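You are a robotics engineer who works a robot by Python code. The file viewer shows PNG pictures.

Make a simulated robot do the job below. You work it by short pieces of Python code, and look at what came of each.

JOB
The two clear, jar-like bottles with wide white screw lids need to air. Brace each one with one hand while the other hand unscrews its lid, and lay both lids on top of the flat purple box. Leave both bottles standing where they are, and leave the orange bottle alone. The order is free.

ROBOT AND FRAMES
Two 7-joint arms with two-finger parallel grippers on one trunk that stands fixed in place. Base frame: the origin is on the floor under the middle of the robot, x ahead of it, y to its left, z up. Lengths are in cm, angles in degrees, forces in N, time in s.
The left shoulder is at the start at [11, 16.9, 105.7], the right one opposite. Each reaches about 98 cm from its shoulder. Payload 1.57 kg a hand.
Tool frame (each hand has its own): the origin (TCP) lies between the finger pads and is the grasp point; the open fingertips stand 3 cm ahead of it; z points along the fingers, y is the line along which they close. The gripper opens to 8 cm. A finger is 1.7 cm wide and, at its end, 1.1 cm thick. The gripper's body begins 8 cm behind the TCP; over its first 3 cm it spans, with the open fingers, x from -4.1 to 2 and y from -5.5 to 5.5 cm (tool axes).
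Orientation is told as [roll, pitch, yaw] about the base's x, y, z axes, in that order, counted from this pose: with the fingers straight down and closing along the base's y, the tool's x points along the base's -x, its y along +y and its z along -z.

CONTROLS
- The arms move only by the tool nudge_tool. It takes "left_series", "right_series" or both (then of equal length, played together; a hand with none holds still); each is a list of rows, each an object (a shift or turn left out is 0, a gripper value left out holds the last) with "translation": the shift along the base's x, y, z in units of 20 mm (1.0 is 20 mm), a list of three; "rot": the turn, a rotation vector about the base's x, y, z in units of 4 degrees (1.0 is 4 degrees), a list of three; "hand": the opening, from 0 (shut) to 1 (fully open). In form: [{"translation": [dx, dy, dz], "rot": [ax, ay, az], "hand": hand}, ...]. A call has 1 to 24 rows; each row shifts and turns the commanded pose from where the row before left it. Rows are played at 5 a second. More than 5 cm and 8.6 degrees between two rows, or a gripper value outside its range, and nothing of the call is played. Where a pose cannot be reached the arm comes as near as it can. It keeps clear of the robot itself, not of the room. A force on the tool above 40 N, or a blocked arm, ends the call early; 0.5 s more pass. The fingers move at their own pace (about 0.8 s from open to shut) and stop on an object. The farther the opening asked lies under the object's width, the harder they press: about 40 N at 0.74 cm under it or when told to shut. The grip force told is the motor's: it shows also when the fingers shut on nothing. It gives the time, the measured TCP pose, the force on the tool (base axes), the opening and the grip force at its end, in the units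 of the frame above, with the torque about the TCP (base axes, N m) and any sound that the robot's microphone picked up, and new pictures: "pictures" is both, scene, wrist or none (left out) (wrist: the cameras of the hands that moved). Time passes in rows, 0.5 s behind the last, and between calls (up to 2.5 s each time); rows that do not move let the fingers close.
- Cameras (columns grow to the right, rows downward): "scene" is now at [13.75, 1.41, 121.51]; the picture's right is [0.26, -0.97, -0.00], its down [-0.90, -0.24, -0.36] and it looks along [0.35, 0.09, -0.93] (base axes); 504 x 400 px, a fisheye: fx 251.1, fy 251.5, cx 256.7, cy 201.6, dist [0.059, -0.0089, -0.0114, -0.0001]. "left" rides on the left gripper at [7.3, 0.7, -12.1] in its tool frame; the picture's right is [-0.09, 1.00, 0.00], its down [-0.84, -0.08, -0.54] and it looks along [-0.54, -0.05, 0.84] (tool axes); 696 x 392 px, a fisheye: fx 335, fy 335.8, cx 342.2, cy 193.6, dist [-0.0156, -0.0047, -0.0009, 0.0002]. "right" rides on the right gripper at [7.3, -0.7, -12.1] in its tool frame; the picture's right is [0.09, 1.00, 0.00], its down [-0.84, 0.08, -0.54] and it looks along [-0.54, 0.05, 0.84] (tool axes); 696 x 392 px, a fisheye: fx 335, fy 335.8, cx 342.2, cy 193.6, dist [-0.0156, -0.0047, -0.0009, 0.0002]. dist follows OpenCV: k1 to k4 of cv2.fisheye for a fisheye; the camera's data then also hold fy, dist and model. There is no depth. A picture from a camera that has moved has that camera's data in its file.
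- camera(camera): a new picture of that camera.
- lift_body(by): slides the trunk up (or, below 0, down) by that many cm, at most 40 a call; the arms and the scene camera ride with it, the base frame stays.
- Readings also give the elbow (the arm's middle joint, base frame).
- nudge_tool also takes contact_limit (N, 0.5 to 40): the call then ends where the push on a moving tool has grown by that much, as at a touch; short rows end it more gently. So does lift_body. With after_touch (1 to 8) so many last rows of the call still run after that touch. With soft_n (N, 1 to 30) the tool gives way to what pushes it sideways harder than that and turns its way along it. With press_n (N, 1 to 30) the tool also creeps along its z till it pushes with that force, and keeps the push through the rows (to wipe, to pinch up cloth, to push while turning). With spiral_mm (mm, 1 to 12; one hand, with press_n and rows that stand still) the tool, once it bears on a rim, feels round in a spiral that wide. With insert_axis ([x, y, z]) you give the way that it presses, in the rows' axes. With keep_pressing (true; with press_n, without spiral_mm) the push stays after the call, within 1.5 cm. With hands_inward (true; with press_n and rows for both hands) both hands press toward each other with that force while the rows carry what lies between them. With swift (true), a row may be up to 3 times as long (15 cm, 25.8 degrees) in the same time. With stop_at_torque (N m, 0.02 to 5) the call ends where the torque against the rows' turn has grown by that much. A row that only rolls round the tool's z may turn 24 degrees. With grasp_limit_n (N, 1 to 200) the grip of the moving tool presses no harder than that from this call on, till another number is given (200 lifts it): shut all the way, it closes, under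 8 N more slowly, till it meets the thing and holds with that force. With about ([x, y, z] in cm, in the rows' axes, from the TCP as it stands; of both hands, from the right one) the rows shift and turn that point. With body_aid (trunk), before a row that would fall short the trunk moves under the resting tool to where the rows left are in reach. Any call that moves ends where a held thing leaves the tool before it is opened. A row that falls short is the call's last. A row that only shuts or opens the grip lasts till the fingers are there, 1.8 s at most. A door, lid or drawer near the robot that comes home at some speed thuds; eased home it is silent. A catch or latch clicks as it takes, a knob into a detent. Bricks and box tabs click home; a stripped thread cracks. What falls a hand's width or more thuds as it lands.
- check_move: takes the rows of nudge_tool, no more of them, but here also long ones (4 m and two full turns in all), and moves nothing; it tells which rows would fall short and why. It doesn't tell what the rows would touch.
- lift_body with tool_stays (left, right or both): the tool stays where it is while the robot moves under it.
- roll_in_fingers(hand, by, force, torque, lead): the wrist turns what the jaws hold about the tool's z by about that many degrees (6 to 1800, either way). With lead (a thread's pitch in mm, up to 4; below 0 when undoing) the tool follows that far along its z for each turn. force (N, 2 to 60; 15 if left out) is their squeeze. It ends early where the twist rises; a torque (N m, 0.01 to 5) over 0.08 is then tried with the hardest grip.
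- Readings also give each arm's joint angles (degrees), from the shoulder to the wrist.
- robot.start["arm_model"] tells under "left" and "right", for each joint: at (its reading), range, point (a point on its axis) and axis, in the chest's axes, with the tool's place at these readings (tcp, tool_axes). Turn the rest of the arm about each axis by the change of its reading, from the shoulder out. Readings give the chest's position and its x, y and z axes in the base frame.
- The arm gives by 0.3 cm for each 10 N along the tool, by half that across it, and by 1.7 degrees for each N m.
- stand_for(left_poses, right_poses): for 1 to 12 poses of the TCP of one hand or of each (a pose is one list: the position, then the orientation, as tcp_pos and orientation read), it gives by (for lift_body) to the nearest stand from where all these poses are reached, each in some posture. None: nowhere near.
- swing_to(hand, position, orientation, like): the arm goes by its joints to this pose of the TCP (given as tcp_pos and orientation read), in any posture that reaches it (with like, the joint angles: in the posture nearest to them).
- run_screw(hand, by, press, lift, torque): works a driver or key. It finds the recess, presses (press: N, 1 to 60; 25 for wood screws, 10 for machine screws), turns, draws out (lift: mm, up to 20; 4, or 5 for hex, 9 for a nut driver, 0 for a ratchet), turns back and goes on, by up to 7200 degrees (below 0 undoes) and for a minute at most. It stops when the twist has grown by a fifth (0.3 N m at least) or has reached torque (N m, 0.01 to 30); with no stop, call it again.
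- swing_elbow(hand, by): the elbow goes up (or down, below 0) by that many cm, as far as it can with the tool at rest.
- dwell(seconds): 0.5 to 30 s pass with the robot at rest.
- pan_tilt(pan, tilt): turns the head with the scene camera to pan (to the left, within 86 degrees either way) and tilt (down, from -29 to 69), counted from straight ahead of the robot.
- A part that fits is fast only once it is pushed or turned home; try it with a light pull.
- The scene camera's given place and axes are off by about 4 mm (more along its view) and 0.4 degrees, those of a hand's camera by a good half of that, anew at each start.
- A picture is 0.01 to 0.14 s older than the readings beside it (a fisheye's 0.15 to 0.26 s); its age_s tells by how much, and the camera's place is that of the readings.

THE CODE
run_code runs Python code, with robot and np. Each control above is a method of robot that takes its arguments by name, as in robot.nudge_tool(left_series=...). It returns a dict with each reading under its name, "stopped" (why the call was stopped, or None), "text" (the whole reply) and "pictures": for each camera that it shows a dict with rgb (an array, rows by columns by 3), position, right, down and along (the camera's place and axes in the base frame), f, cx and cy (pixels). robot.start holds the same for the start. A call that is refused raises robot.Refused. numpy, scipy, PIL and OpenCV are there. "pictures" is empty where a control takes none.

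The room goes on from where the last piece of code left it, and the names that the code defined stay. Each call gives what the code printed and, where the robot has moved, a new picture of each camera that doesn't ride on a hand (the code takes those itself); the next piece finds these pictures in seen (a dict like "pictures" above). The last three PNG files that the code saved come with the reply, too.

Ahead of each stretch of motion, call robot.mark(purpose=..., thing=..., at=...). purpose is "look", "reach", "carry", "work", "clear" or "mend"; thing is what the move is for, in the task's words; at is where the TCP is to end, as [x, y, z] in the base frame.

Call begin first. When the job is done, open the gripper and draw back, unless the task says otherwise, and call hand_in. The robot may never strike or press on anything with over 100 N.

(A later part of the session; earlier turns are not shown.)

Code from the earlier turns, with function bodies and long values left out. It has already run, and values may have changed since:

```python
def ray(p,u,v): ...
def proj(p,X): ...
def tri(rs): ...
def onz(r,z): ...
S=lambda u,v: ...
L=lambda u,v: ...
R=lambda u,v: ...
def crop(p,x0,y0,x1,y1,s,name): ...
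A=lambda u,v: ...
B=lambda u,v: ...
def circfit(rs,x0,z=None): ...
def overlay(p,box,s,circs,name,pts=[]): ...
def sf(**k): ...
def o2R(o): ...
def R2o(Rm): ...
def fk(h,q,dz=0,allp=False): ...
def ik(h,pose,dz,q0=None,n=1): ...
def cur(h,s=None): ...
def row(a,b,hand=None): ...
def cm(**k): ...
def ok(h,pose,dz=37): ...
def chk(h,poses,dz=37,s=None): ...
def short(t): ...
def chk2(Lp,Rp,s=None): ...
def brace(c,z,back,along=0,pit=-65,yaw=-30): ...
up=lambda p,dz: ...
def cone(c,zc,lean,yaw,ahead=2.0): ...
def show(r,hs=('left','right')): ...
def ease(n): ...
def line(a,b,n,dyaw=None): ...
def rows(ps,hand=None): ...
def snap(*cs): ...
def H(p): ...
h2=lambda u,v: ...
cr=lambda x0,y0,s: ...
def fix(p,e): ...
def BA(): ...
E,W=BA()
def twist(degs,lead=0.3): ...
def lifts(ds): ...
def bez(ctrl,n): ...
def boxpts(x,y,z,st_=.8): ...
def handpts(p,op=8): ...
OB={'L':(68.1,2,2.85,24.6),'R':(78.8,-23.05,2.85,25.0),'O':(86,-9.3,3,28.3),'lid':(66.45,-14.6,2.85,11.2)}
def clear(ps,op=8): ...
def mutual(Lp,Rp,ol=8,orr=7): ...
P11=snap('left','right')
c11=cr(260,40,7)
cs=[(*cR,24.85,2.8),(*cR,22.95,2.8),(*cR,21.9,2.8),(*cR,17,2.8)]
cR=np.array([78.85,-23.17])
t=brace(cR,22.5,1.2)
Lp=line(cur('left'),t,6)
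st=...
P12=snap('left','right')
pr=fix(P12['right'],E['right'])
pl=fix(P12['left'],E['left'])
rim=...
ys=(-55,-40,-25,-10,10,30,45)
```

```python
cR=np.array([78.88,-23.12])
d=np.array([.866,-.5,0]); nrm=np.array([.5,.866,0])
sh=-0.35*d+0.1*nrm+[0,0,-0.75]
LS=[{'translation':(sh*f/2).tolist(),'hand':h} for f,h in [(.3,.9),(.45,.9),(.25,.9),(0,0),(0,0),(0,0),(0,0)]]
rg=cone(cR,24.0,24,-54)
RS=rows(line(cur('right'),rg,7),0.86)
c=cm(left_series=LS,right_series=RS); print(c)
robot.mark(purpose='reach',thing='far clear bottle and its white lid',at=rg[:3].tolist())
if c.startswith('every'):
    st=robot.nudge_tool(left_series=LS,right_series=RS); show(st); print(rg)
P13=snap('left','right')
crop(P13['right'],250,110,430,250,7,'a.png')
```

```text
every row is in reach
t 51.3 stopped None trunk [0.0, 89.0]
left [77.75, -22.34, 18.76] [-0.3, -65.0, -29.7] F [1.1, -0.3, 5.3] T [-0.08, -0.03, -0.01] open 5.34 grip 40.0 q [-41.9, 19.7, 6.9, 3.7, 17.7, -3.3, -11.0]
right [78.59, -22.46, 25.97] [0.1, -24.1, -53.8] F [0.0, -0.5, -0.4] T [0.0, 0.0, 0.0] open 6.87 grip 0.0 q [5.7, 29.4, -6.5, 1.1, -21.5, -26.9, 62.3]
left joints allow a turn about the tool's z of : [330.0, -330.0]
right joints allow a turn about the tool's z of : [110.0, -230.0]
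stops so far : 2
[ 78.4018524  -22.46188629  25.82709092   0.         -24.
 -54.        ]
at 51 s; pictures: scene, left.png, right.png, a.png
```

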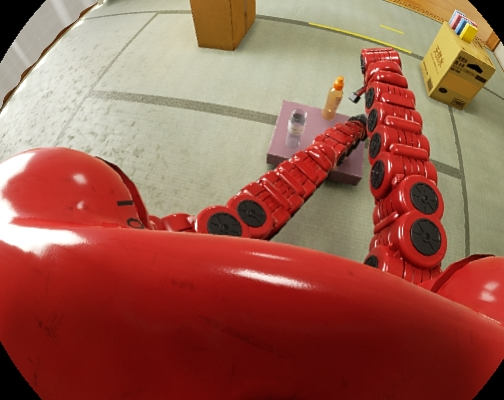

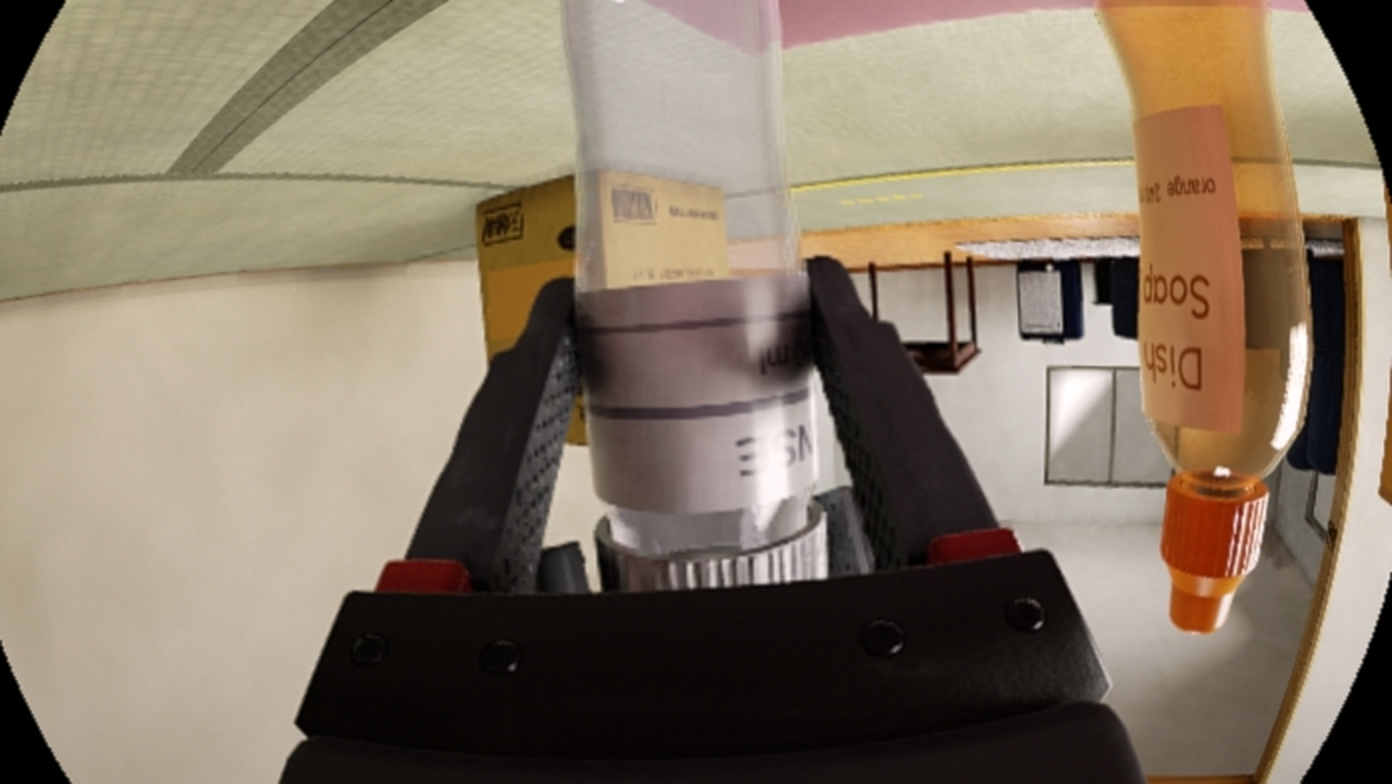

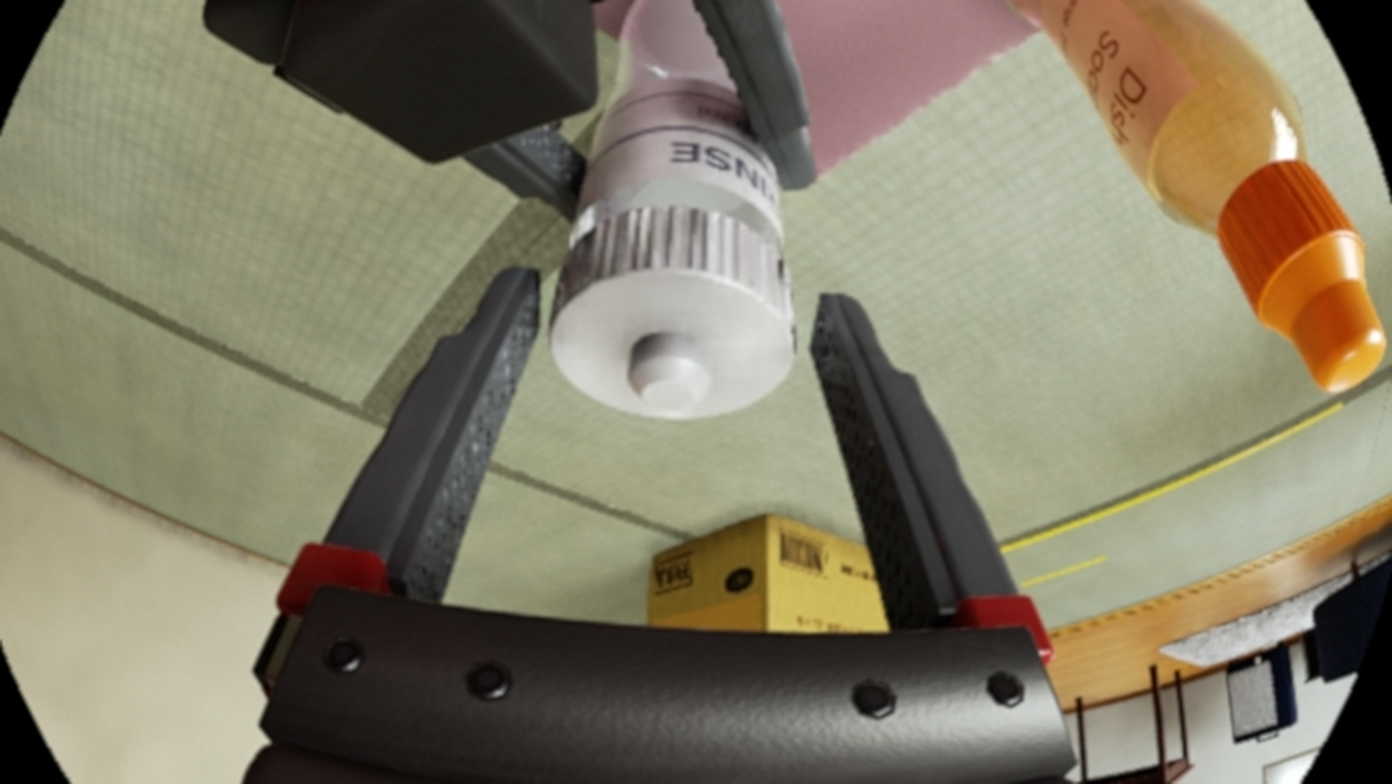

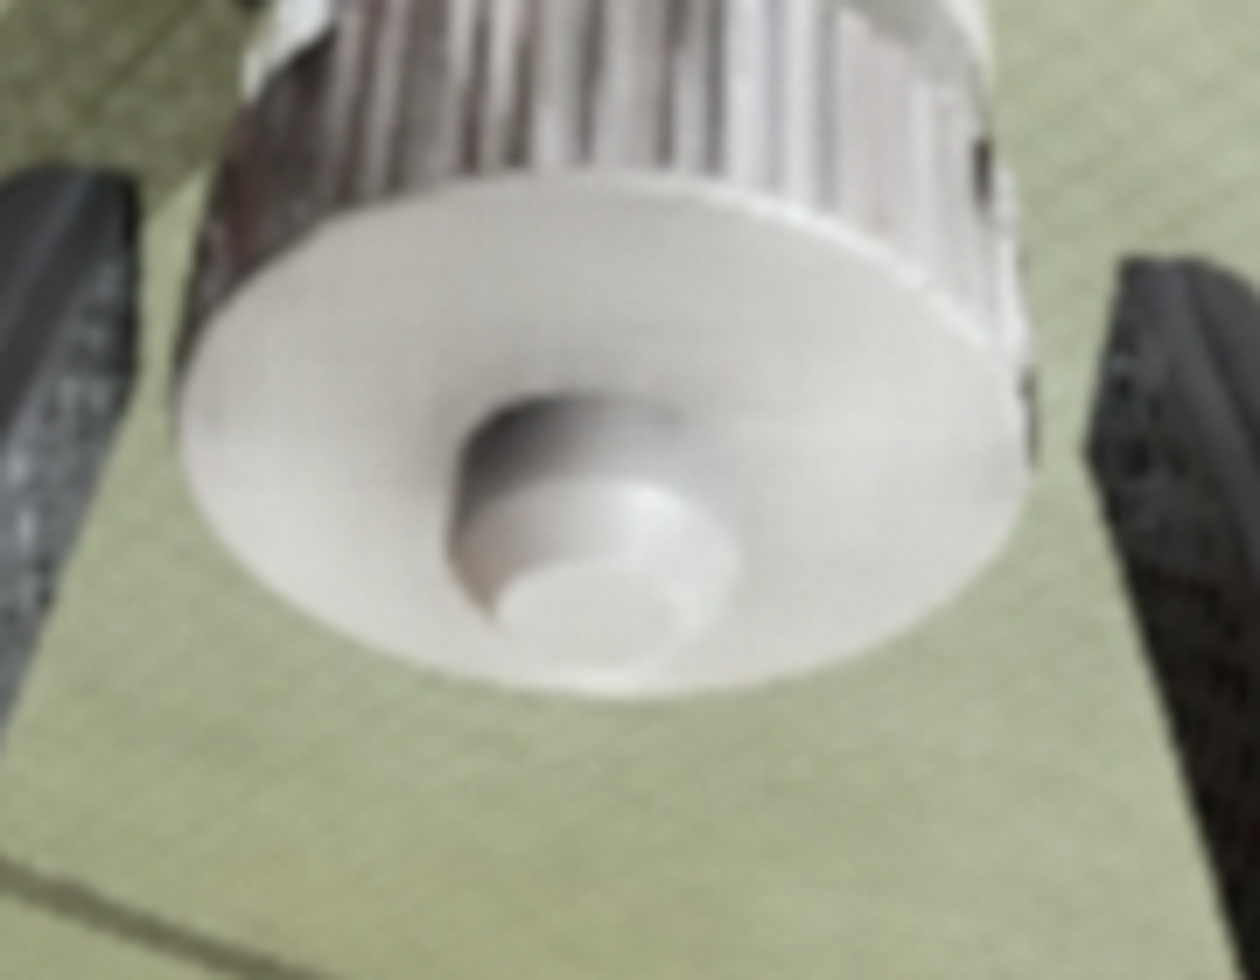

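```python
c13=cr(250,110,7); pr=fix(P13['right'],E['right'])
rim=[ray(pr,*c13(*p)) for p in [(178,420),(215,535),(320,632),(470,683),(630,703),(800,680),(930,615),(1005,540),(1032,450),(600,170),(420,192),(270,265),(800,205),(930,285)]]
for z in (24.7,24.85,25.0):
    print(z,circfit(rim,[79,-23,24,2.8],z), onz(ray(pr,*c13(590,615)),z+1.15))
a=cur('right'); print(a, a[:3]+2*o2R(a[3:])[:,2], P13['right']['position'], a[:3]+o2R(a[3:])@[7.3,-.7,-12.1])
```

```text
24.7 (array([ 79.03, -23.13,  24.01,   2.88]), np.float64(0.052)) [ 78.95 -23.04  25.85]
24.85 (array([ 78.9 , -22.96,  24.  ,   2.83]), np.float64(0.051)) [ 78.8  -22.86  26.  ]
25.0 (array([ 78.77, -22.8 ,  24.  ,   2.78]), np.float64(0.05)) [ 78.66 -22.67  26.15]
[ 78.59 -22.46  25.97   0.1  -24.1  -53.8 ] [ 79.07514066 -23.11695035  24.14433443] [ 70.98 -13.44  34.1 ] [ 71.15470953 -13.52194336  34.03334912]
at 51 s; pictures: none, as the robot has not moved
```

```python
def stroke(y0,y1,n,rad=0.66,lead=0.4,hand=None,extra=(0,0,0)):
    ps=[np.r_[np.array([-rad*np.cos(np.radians(y)),-rad*np.sin(np.radians(y)),lead*(y-y0)/360])+np.array(extra)*s,0,-24,y] for s in ease(n) for y in [y0+(y1-y0)*s]]
    return rows(ps,hand)
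RS=[{'translation':[-0.02,-0.015,-0.03],'hand':0.0},{'hand':0.0}]
S1=stroke(-54,44,15)
c=cm(right_series=RS+S1); print(c, max(np.linalg.norm(r['rot'])*4 for r in S1))
robot.mark(purpose='work',thing='white lid of the far clear bottle',at=[78.45,-23.45,26.0])
if c.startswith('every'):
    st=robot.nudge_tool(right_series=RS); show(st)
    if st['stopped'] is None and 5.2<st['right_opening']<5.8:
        st=robot.nudge_tool(right_series=S1); show(st)
P14=snap('left','right')
```

```text
every row is in reach 7.777777777777798
t 52.5 stopped None trunk [0.0, 89.0]
left [77.77, -22.33, 18.77] [-0.5, -65.0, -29.3] F [1.2, 0.4, 3.0] T [-0.13, 0.03, 0.04] open 5.34 grip 40.2 q [-41.9, 19.7, 7.0, 3.8, 17.8, -3.4, -10.9]
right [78.48, -22.4, 25.71] [-0.1, -23.9, -53.7] F [-1.3, -1.0, 0.7] T [-0.02, -0.01, -0.03] open 5.58 grip 39.7 q [4.8, 29.9, -5.9, 0.2, -21.3, -26.3, 62.7]
right joints allow a turn about the tool's z of : [110.0, -230.0]
stops so far : 2
t 56.1 stopped None trunk [0.0, 89.0]
left [77.63, -22.12, 18.77] [-0.6, -64.9, -29.1] F [1.0, 2.9, 3.3] T [-0.16, 0.08, 0.06] open 5.34 grip 40.2 q [-42.6, 19.9, 7.5, 3.5, 19.3, -3.3, -11.9]
right [78.54, -23.58, 25.94] [-0.3, -23.6, 44.1] F [-1.6, -4.1, -0.1] T [-0.27, 0.0, -0.02] open 5.58 grip 39.5 q [18.0, 29.7, -2.9, 0.5, 19.7, -26.0, -58.1]
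right joints allow a turn about the tool's z of : [230.0, -110.0]
stops so far : 2
at 56 s; pictures: scene, left.png, right.png
```

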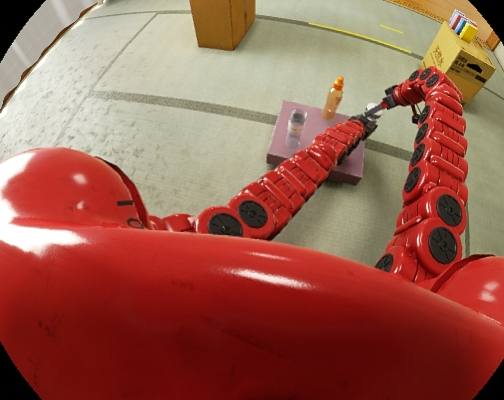

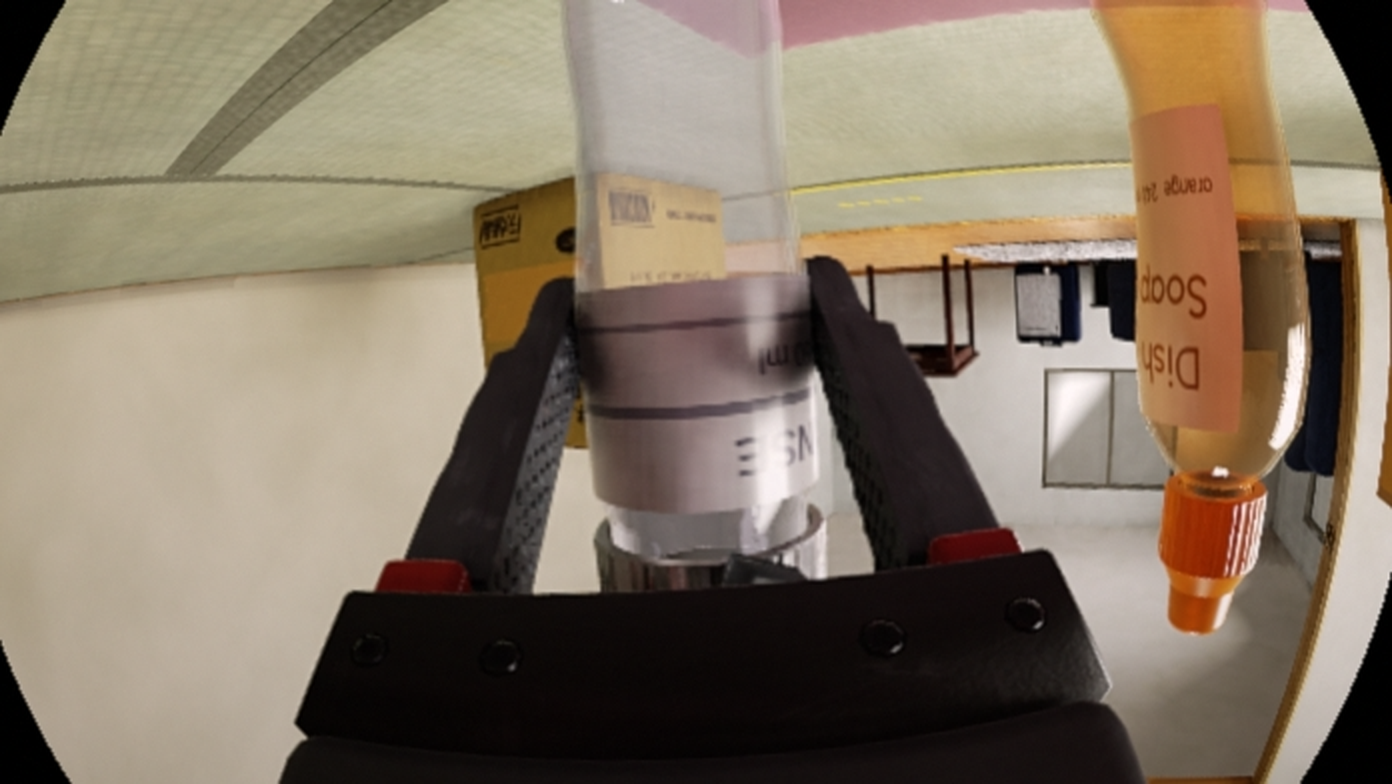

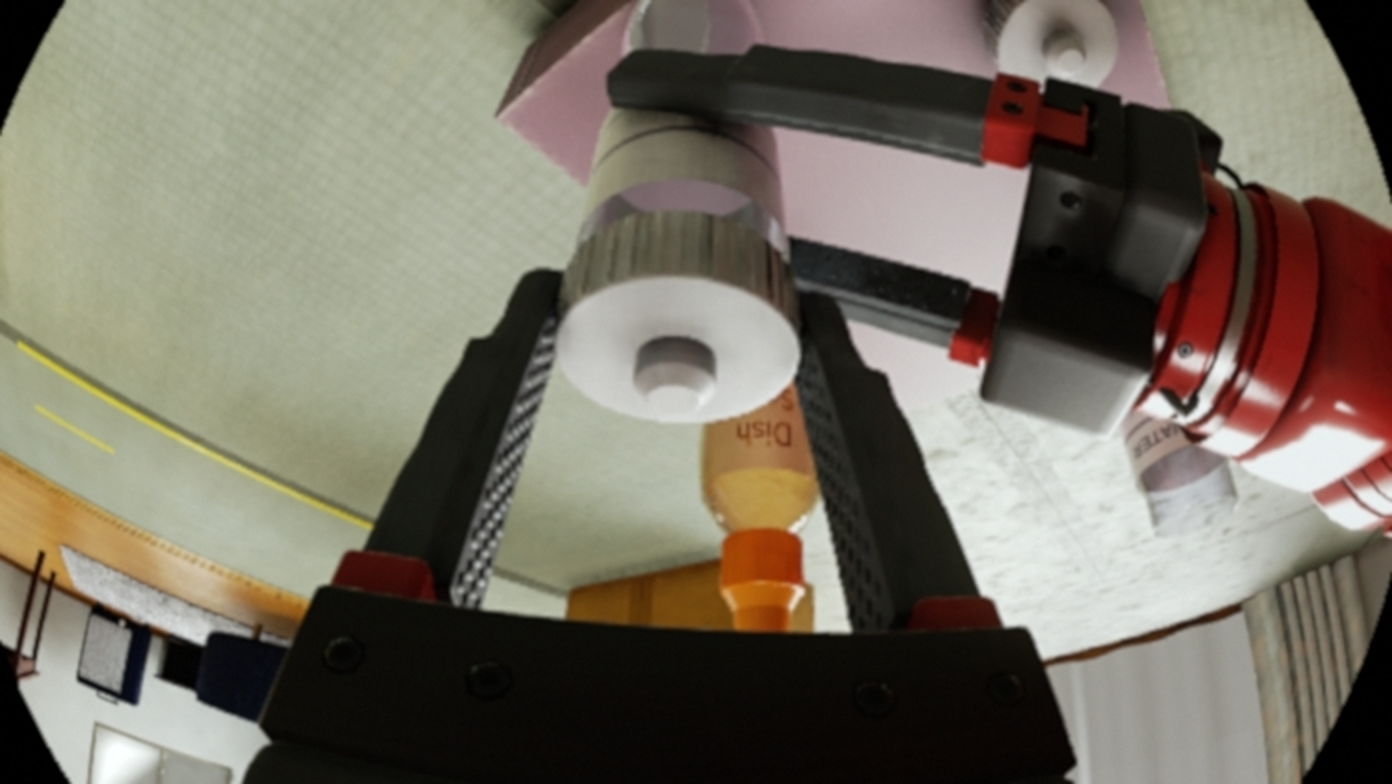

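```python
def good(s): return s['stopped'] is None and not any('leant' in k or 'out of reach' in k for k in s) and np.linalg.norm(s['right_force'])<10
def again(rad_back,rad,y0=-54,y1=44,n=14,extra=(0,0,0),lead=0.4,yfrom=44):
    global st
    st=robot.nudge_tool(right_series=[{'hand':0.86}]+stroke(yfrom,y0,n,rad_back,0,0.86,extra)+[{'hand':0.0}]); show(st,['right'])
    if not(good(st) and 5.2<st['right_opening']<5.8): return False
    st=robot.nudge_tool(right_series=stroke(y0,y1,n,rad,lead)); show(st)
    return good(st)
print(max(np.linalg.norm(r['rot'])*4 for r in stroke(-54,44,14)))
okk=again(0.66,0.76,extra=(-0.03,-0.02,0))
if okk: okk=again(0.76,0.76,lead=0.45)
print(okk)
P15=snap('left','right')
```

```text
8.448275862068977
t 61.5 stopped None trunk [0.0, 89.0]
right [78.48, -22.44, 25.95] [0.0, -24.1, -54.0] F [-1.2, -2.2, 0.6] T [-0.03, 0.05, 0.01] open 5.56 grip 39.7 q [-2.5, 28.2, -0.9, 3.0, -20.6, -27.9, 58.3]
right joints allow a turn about the tool's z of : [110.0, -230.0]
stops so far : 2
t 65.1 stopped None trunk [0.0, 89.0]
left [77.6, -22.33, 18.74] [0.0, -64.7, -29.9] F [-0.5, 1.6, 5.1] T [0.06, 0.03, 0.07] open 5.34 grip 40.0 q [-42.6, 19.8, 7.4, 3.7, 18.0, -3.4, -11.0]
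right [78.48, -23.52, 26.06] [0.2, -23.8, 44.1] F [0.0, -0.7, 0.0] T [-0.08, -0.04, -0.03] open 5.56 grip 40.0 q [16.3, 30.0, -1.6, 0.1, 20.4, -26.0, -59.4]
right joints allow a turn about the tool's z of : [230.0, -110.0]
stops so far : 2
t 70.5 stopped None trunk [0.0, 89.0]
right [78.48, -22.43, 26.09] [-0.3, -24.0, -53.5] F [-2.6, -2.1, -0.5] T [-0.09, 0.07, 0.02] open 5.53 grip 39.7 q [-10.4, 29.8, 4.5, 0.3, -20.2, -25.8, 57.2]
right joints allow a turn about the tool's z of : [110.0, -230.0]
stops so far : 2
t 74.2 stopped None trunk [0.0, 89.0]
left [77.56, -22.3, 18.73] [0.3, -64.8, -30.2] F [-0.4, 2.4, 4.7] T [0.09, -0.06, 0.03] open 5.34 grip 39.9 q [-44.4, 19.7, 8.5, 3.8, 21.0, -3.6, -13.1]
right [78.47, -23.56, 26.01] [0.0, -23.9, 44.3] F [-0.2, -2.2, -0.1] T [-0.06, -0.04, 0.0] open 5.53 grip 39.8 q [3.3, 29.9, 7.4, 0.6, 21.5, -26.9, -63.7]
right joints allow a turn about the tool's z of : [230.0, -110.0]
stops so far : 2
True
at 74 s; pictures: scene, left.png, right.png
```

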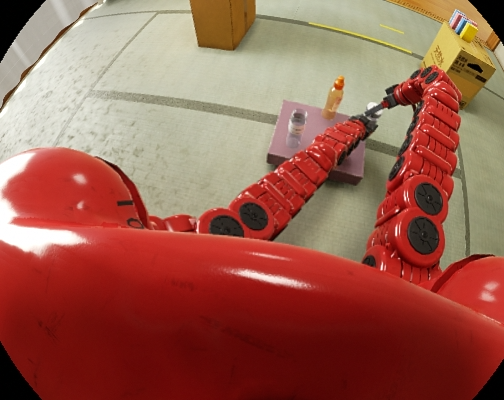

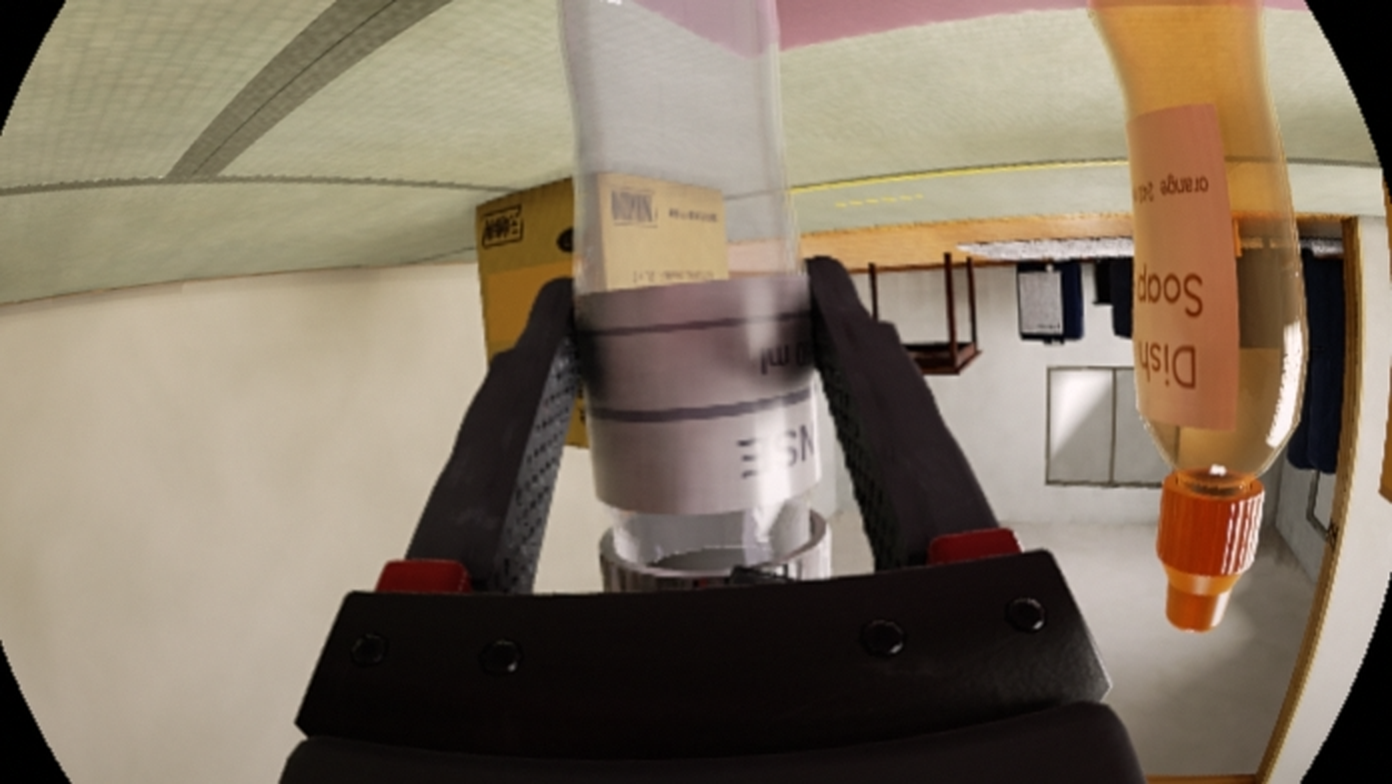

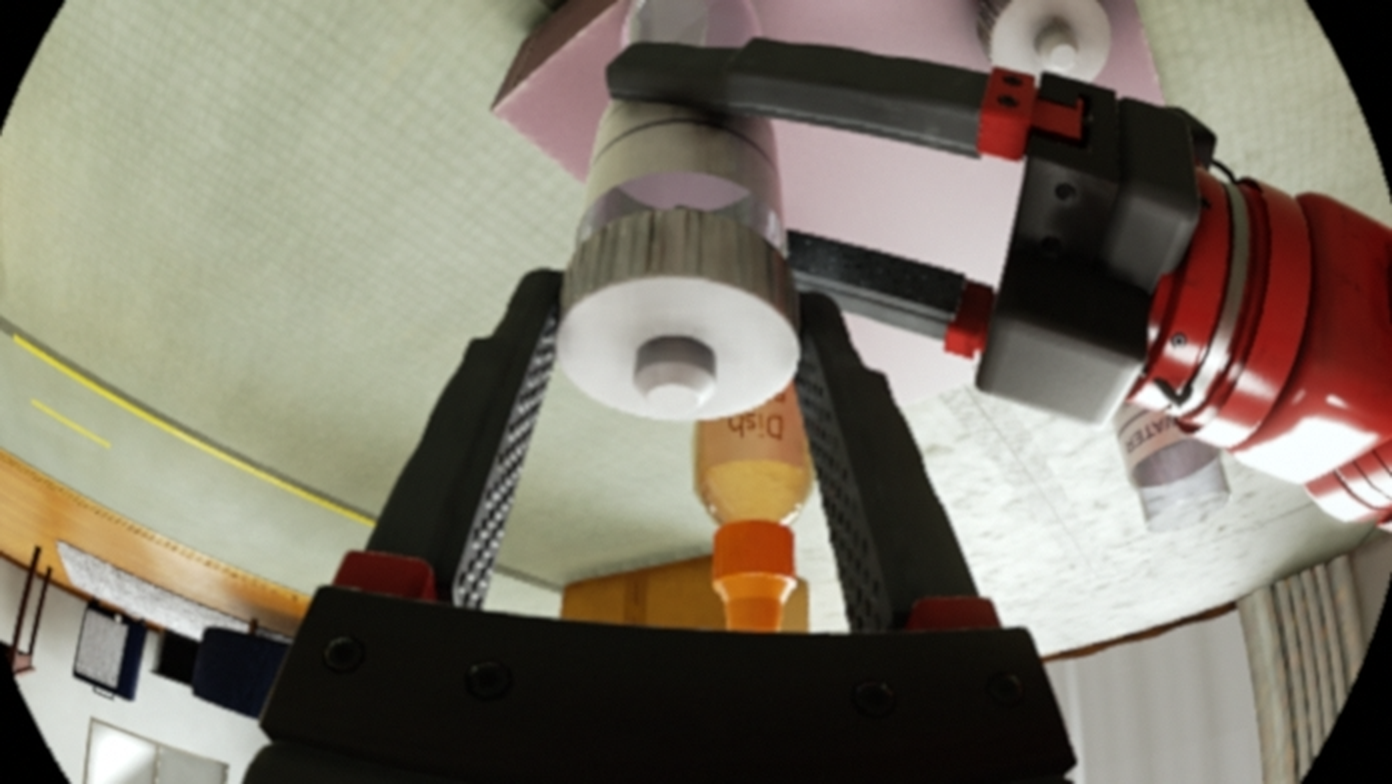

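```python
RS=lifts([.1]*5+[.2,.3,.4,.5,.5,.4]); RS[0]['translation'][1]=-0.025
c=cm(right_series=RS); print(c)
robot.mark(purpose='work',thing='white lid of the far clear bottle',at=[78.45,-23.6,28.9])
if c.startswith('every'):
    st=robot.nudge_tool(right_series=RS,contact_limit=4); show(st)
P16=snap('left','right')
```

```text
every row is in reach
t 77.7 stopped None trunk [0.0, 89.0]
left [77.64, -22.47, 18.81] [0.1, -64.9, -30.2] F [1.2, 0.5, 3.2] T [0.06, -0.12, -0.04] open 5.34 grip 40.2 q [-43.4, 19.9, 7.8, 3.4, 20.8, -3.2, -13.7]
right [78.27, -23.5, 28.89] [0.1, -24.2, 44.2] F [0.1, -0.3, 0.0] T [0.0, 0.02, 0.03] open 5.53 grip 39.9 q [6.6, 28.4, 5.4, 4.4, 22.0, -30.2, -58.8]
right joints allow a turn about the tool's z of : [230.0, -110.0]
stops so far : 2
at 78 s; pictures: scene, left.png, right.png
```

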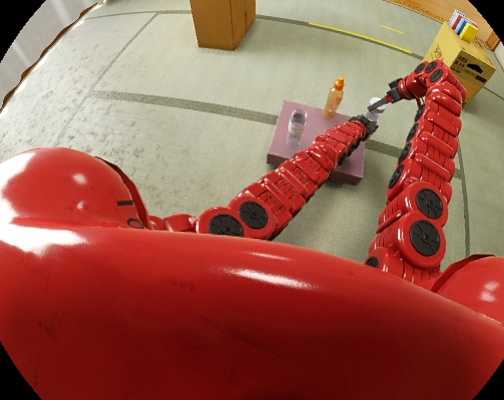

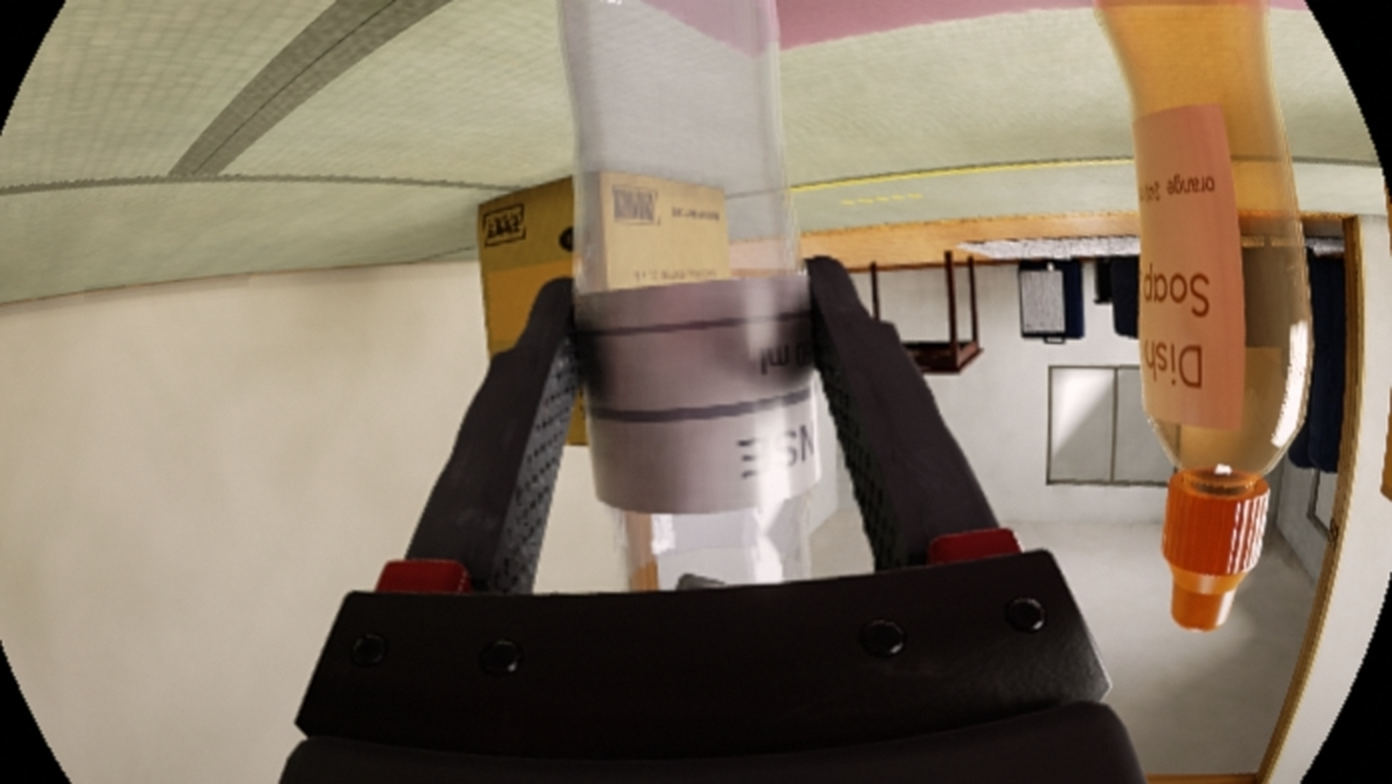

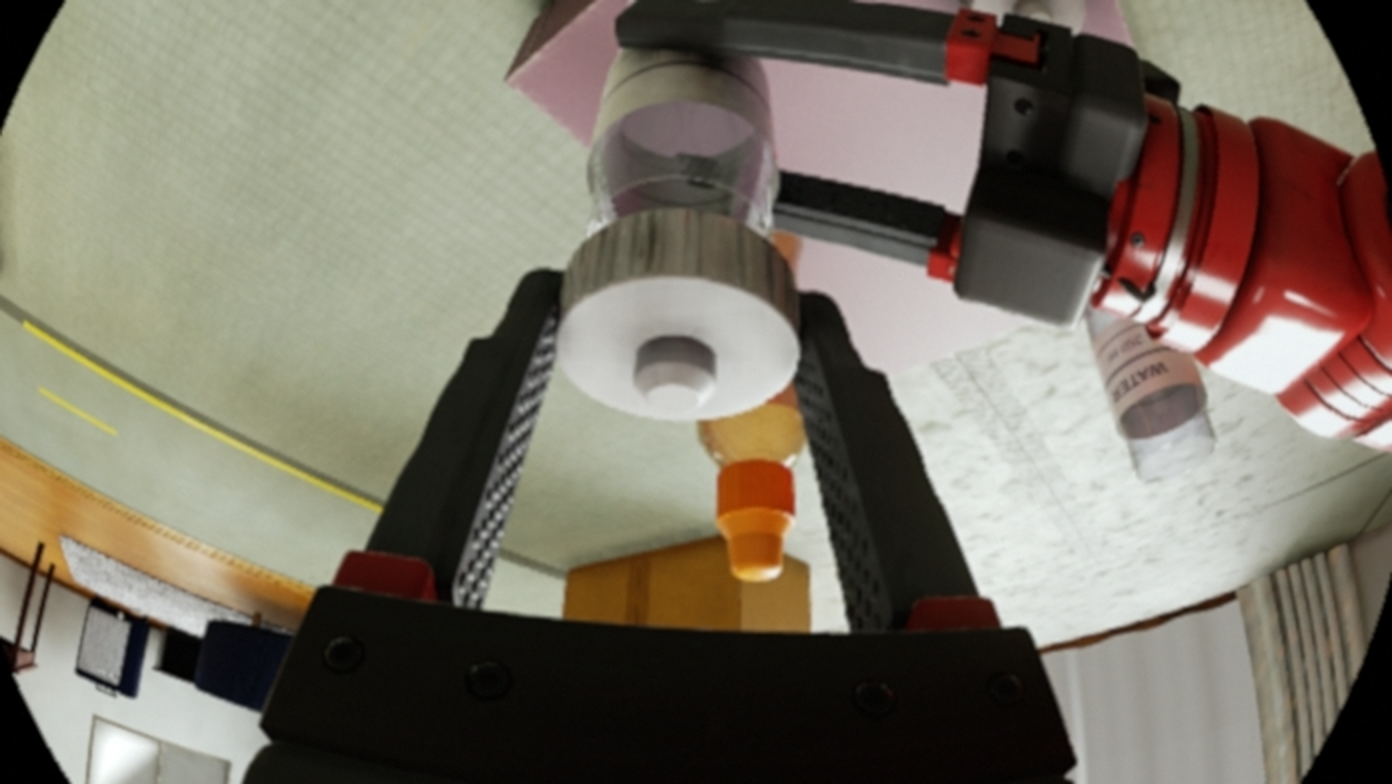

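```python
pr=fix(P15['right'],E['right']); print('lid1',onz(H(pr)(1051,38),9.9))
OB['R']=(*cR,2.85,24.7)
def plan(l0,r0):
    Lp=bez([l0,[76.5,-15,l0[2]+3,0,-65,-25],[79,-5,35,0,-65,-15],[82.5,14,35,0,-65,-3]],14)
    Rp=bez([r0,[73.5,-17,r0[2]-1,0,-24,28],[72.0,-10,29,0,-24,10],[72.2,-10,11.7,0,-24,6]],17)
    return Lp+[Lp[-1]]*8,[r0]*5+Rp
for dz in (8,9):
    Lp,Rp=plan(up(cur('left'),dz),up(cur('right'),dz))
    print(clear(Lp),clear(Rp,5.6),clear(Rp[-8:],7.2),mutual(Lp,Rp,8,5.6))
    print(chk2([up(p,-dz) for p in Lp[1:]+Lp[-1:]],[up(p,-dz) for p in Rp[1:]+[up(Rp[-1],-1.2)]]))
```

```text
lid1 [ 66.21 -14.85   9.9 ]
{'L': 3.8, 'R': 0.8, 'O': 1.1, 'lid': 11.7} {'L': 4.0, 'R': 4.4, 'O': 8.8, 'lid': 2.4} {'L': 4.0, 'R': 4.7, 'O': 9.0, 'lid': 2.4} [2.7, 3.1, 4.0, 3.4, 3.0, 4.0, 6.0, 8.2, 9.9, 11.7, 13.1, 14.6, 16.3, 16.8, 16.4, 15.8, 15.4, 15.3, 15.8, 16.6, 16.8, 16.9, 17.0]
every row is in reach
{'L': 4.2, 'R': 1.5, 'O': 1.3, 'lid': 12.7} {'L': 4.0, 'R': 4.6, 'O': 8.9, 'lid': 2.4} {'L': 4.0, 'R': 4.7, 'O': 9.0, 'lid': 2.4} [2.7, 3.1, 4.0, 3.5, 3.2, 4.3, 6.3, 8.3, 10.0, 11.7, 13.2, 14.6, 16.3, 16.8, 16.4, 15.7, 15.4, 15.3, 15.7, 16.5, 16.7, 16.9, 17.0]
every row is in reach
at 78 s; pictures: scene
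```

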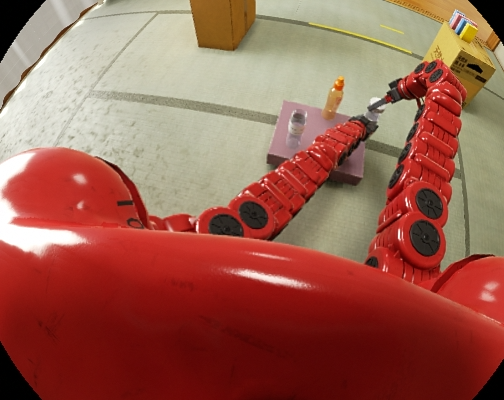

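```python
def plan(l0,r0):
    Lp=bez([l0,[71,-19,l0[2]+2.5,0,-65,-28],[75,-9,38,0,-65,-18],[82.5,14,37,0,-65,-3]],15)
    Rp=bez([r0,[73.5,-17,r0[2]-1,0,-24,28],[72.0,-10,29,0,-24,10],[72.2,-10,11.7,0,-24,6]],17)
    return Lp+[Lp[-1]]*9,[r0]*7+Rp
for dz in (9,10):
    Lp,Rp=plan(up(cur('left'),dz),up(cur('right'),dz))
    print(clear(Lp),clear(Rp,5.6),mutual(Lp,Rp,8,5.6))
    print(chk2([up(p,-dz) for p in Lp[2:]+Lp[-1:]],[up(p,-dz) for p in Rp[2:]+[up(Rp[-1],-1.2)]]))
robot.mark(purpose='clear',thing='far clear bottle',at=[77.6,-22.4,28.3])
st=robot.nudge_tool(left_series=[{'hand':h} for h in (.66,.72,.82,1.0)]); show(st)
P17=snap('left','right')
```

```text
{'L': 7.0, 'R': 1.6, 'O': 5.1, 'lid': 12.7} {'L': 4.0, 'R': 4.6, 'O': 8.9, 'lid': 2.4} [2.7, 3.3, 5.0, 4.9, 3.1, 2.5, 3.8, 6.5, 9.3, 11.7, 13.4, 15.0, 16.3, 17.7, 18.1, 17.4, 16.5, 16.0, 15.8, 15.9, 16.6, 16.9, 17.1, 17.3, 17.5]
every row is in reach
{'L': 7.3, 'R': 2.4, 'O': 5.3, 'lid': 13.7} {'L': 4.0, 'R': 4.8, 'O': 8.9, 'lid': 2.4} [2.7, 3.3, 5.0, 5.0, 3.4, 2.9, 4.1, 6.7, 9.4, 11.8, 13.5, 15.1, 16.3, 17.7, 18.0, 17.4, 16.5, 16.0, 15.7, 15.9, 16.6, 16.9, 17.1, 17.3, 17.5]
every row is in reach
t 79.7 stopped None trunk [0.0, 89.0]
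left [77.55, -22.36, 18.66] [-0.5, -65.0, -29.5] F [1.1, -0.3, -0.3] T [0.02, 0.0, 0.0] open 8.0 grip 0.0 q [-42.5, 19.8, 7.3, 3.5, 20.9, -3.1, -14.0]
right [78.27, -23.51, 28.87] [0.1, -24.2, 44.2] F [0.4, -0.6, 0.0] T [0.03, -0.02, 0.02] open 5.53 grip 39.9 q [6.6, 28.4, 5.4, 4.4, 22.0, -30.2, -58.7]
left_mean force : [0.15, 0.09, 0.69]
right_mean force : [-0.1, 0.11, -0.04]
left joints allow a turn about the tool's z of : [330.0, -330.0]
stops so far : 2
at 80 s; pictures: scene, left.png, right.png
```

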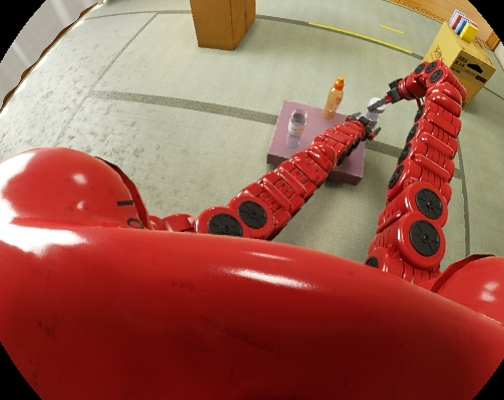

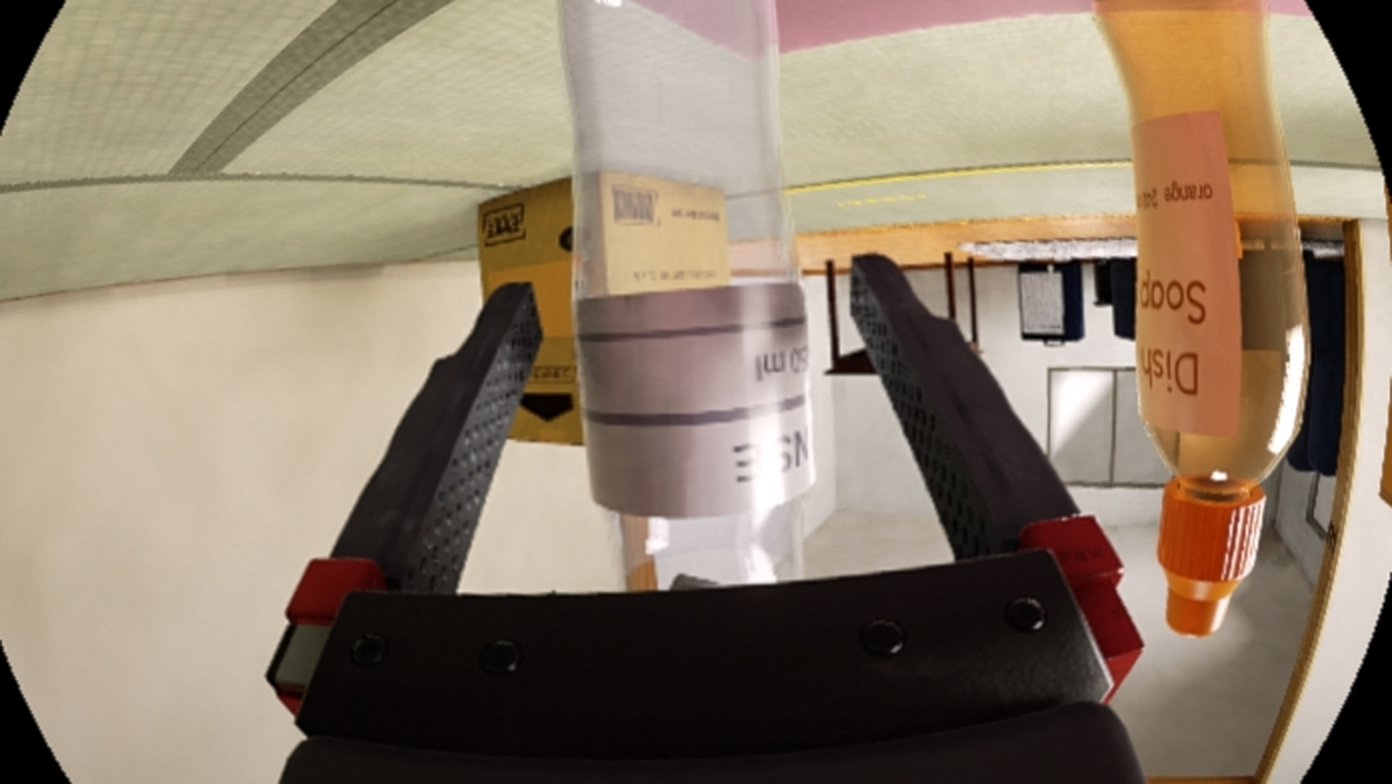

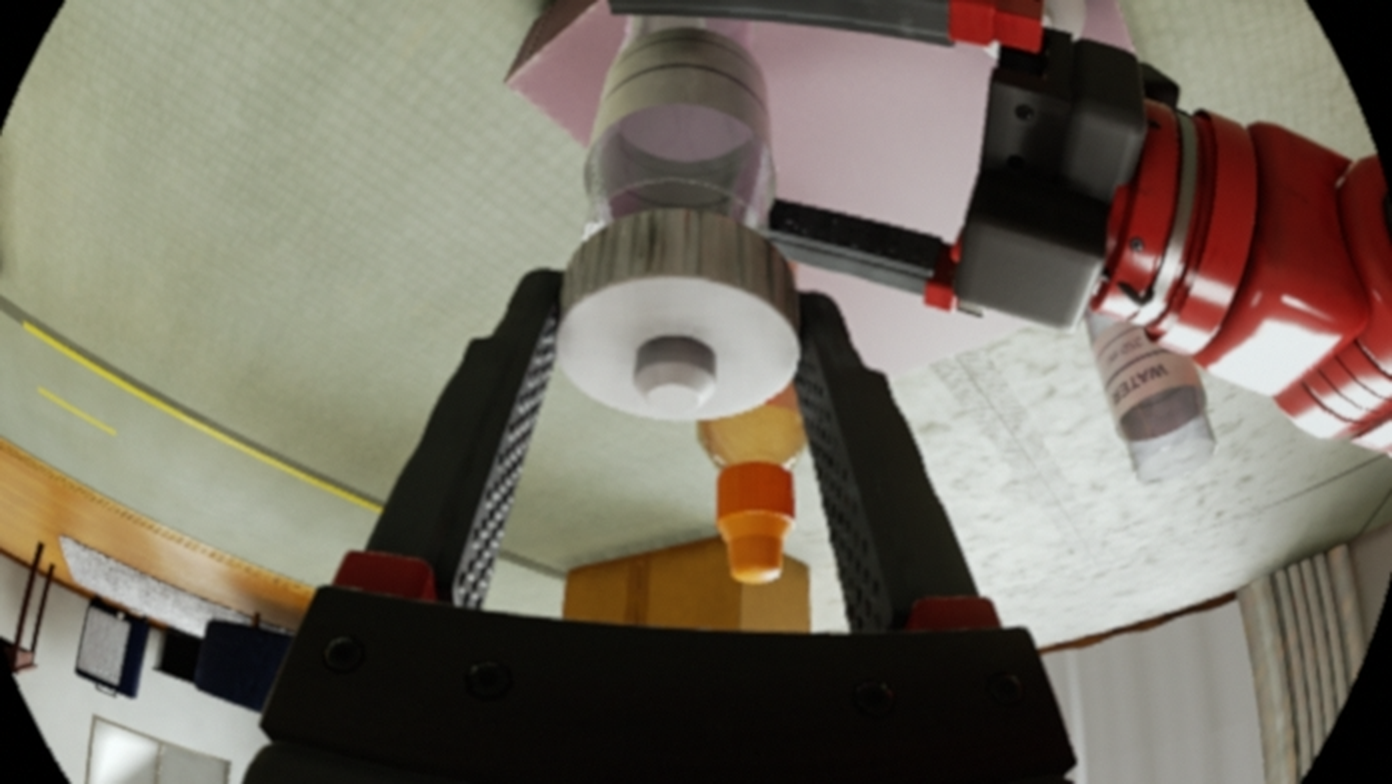

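```python
st=robot.lift_body(by=10); show(st)
if good(st) and st['left_tcp_pos'][2]>28:
    Lp,Rp=plan(cur('left'),cur('right'))
    LS=rows(Lp);RS=rows(Rp); RS[-1]['translation'][2]+=0.1
    c=cm(left_series=LS,right_series=RS); print(c,clear(Lp),clear(Rp,5.6),min(mutual(Lp,Rp,8,5.6)))
    if c.startswith('every'):
        robot.mark(purpose='carry',thing='second white lid to the purple box',at=[72.2,-10,11.1])
        st=robot.nudge_tool(left_series=LS,right_series=RS); show(st); print(st['left_elbow'])
        if good(st) and np.linalg.norm(cur('right')[:3]-[72.2,-10,11.9])<0.6:
            st=robot.nudge_tool(right_series=lifts([-.3,-.2]+[-.15]*7),contact_limit=3); show(st)
P18=snap('left','right')
```

```text
t 81.6 stopped None trunk [-10.0, 79.0]
left [77.56, -22.44, 28.55] [-0.5, -64.9, -29.6] F [-0.1, 0.3, 0.3] T [0.01, 0.02, 0.01] open 8.0 grip 0.1 q [-42.1, 19.8, 7.1, 3.5, 19.6, -3.1, -12.8]
right [78.3, -23.61, 39.0] [0.0, -24.1, 44.2] F [-0.5, 1.0, 0.1] T [0.0, 0.02, 0.0] open 5.53 grip 39.8 q [6.6, 28.4, 5.4, 4.5, 22.0, -30.3, -58.7]
stops so far : 2
every row is in reach {'L': 7.3, 'R': 2.1, 'O': 5.3, 'lid': 13.4} {'L': 4.0, 'R': 4.8, 'O': 8.9, 'lid': 2.4} 2.9
t 86.7 stopped None trunk [-10.0, 79.0]
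left [82.52, 14.13, 37.24] [-0.1, -65.2, -2.9] F [-0.8, -0.2, -0.4] T [-0.02, 0.02, 0.01] open 8.0 grip 0.0 q [-40.0, 11.1, 29.2, 14.0, 35.1, -12.5, 12.6]
right [72.21, -9.82, 11.8] [0.3, -23.7, 5.9] F [0.2, -0.3, 0.4] T [0.04, 0.01, -0.01] open 5.53 grip 39.5 q [-14.0, 16.0, 4.7, 7.8, 6.8, -18.6, -0.4]
left joints allow a turn about the tool's z of : [180.0, -170.0]
right joints allow a turn about the tool's z of : [180.0, -170.0]
stops so far : 2
[40.75, 18.65, 45.42]
t 88.5 stopped stopped in row 7 (right hand): the force on the tool changed by as much as was asked; the commanded pose now lies on the row's line, as far along as the tool got trunk [-10.0, 79.0]
left [82.53, 14.13, 37.24] [-0.1, -65.2, -2.9] F [0.1, -0.3, -1.0] T [-0.01, 0.02, 0.0] open 8.0 grip 0.1 q [-40.0, 11.1, 29.2, 14.0, 35.1, -12.5, 12.6]
right [72.2, -9.97, 11.25] [0.2, -23.7, 5.9] F [-0.1, 0.5, 0.7] T [-0.03, 0.04, -0.03] open 5.53 grip 39.1 q [-14.1, 16.5, 4.6, 6.7, 6.5, -17.6, -0.6]
right joints allow a turn about the tool's z of : [180.0, -180.0]
stops so far : 2
stopped in row 7 (right hand) : the force on the tool changed by as much as was asked; the commanded pose now lies on the row's line, as far along as the tool got
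at 89 s; pictures: scene, left.png, right.png
```

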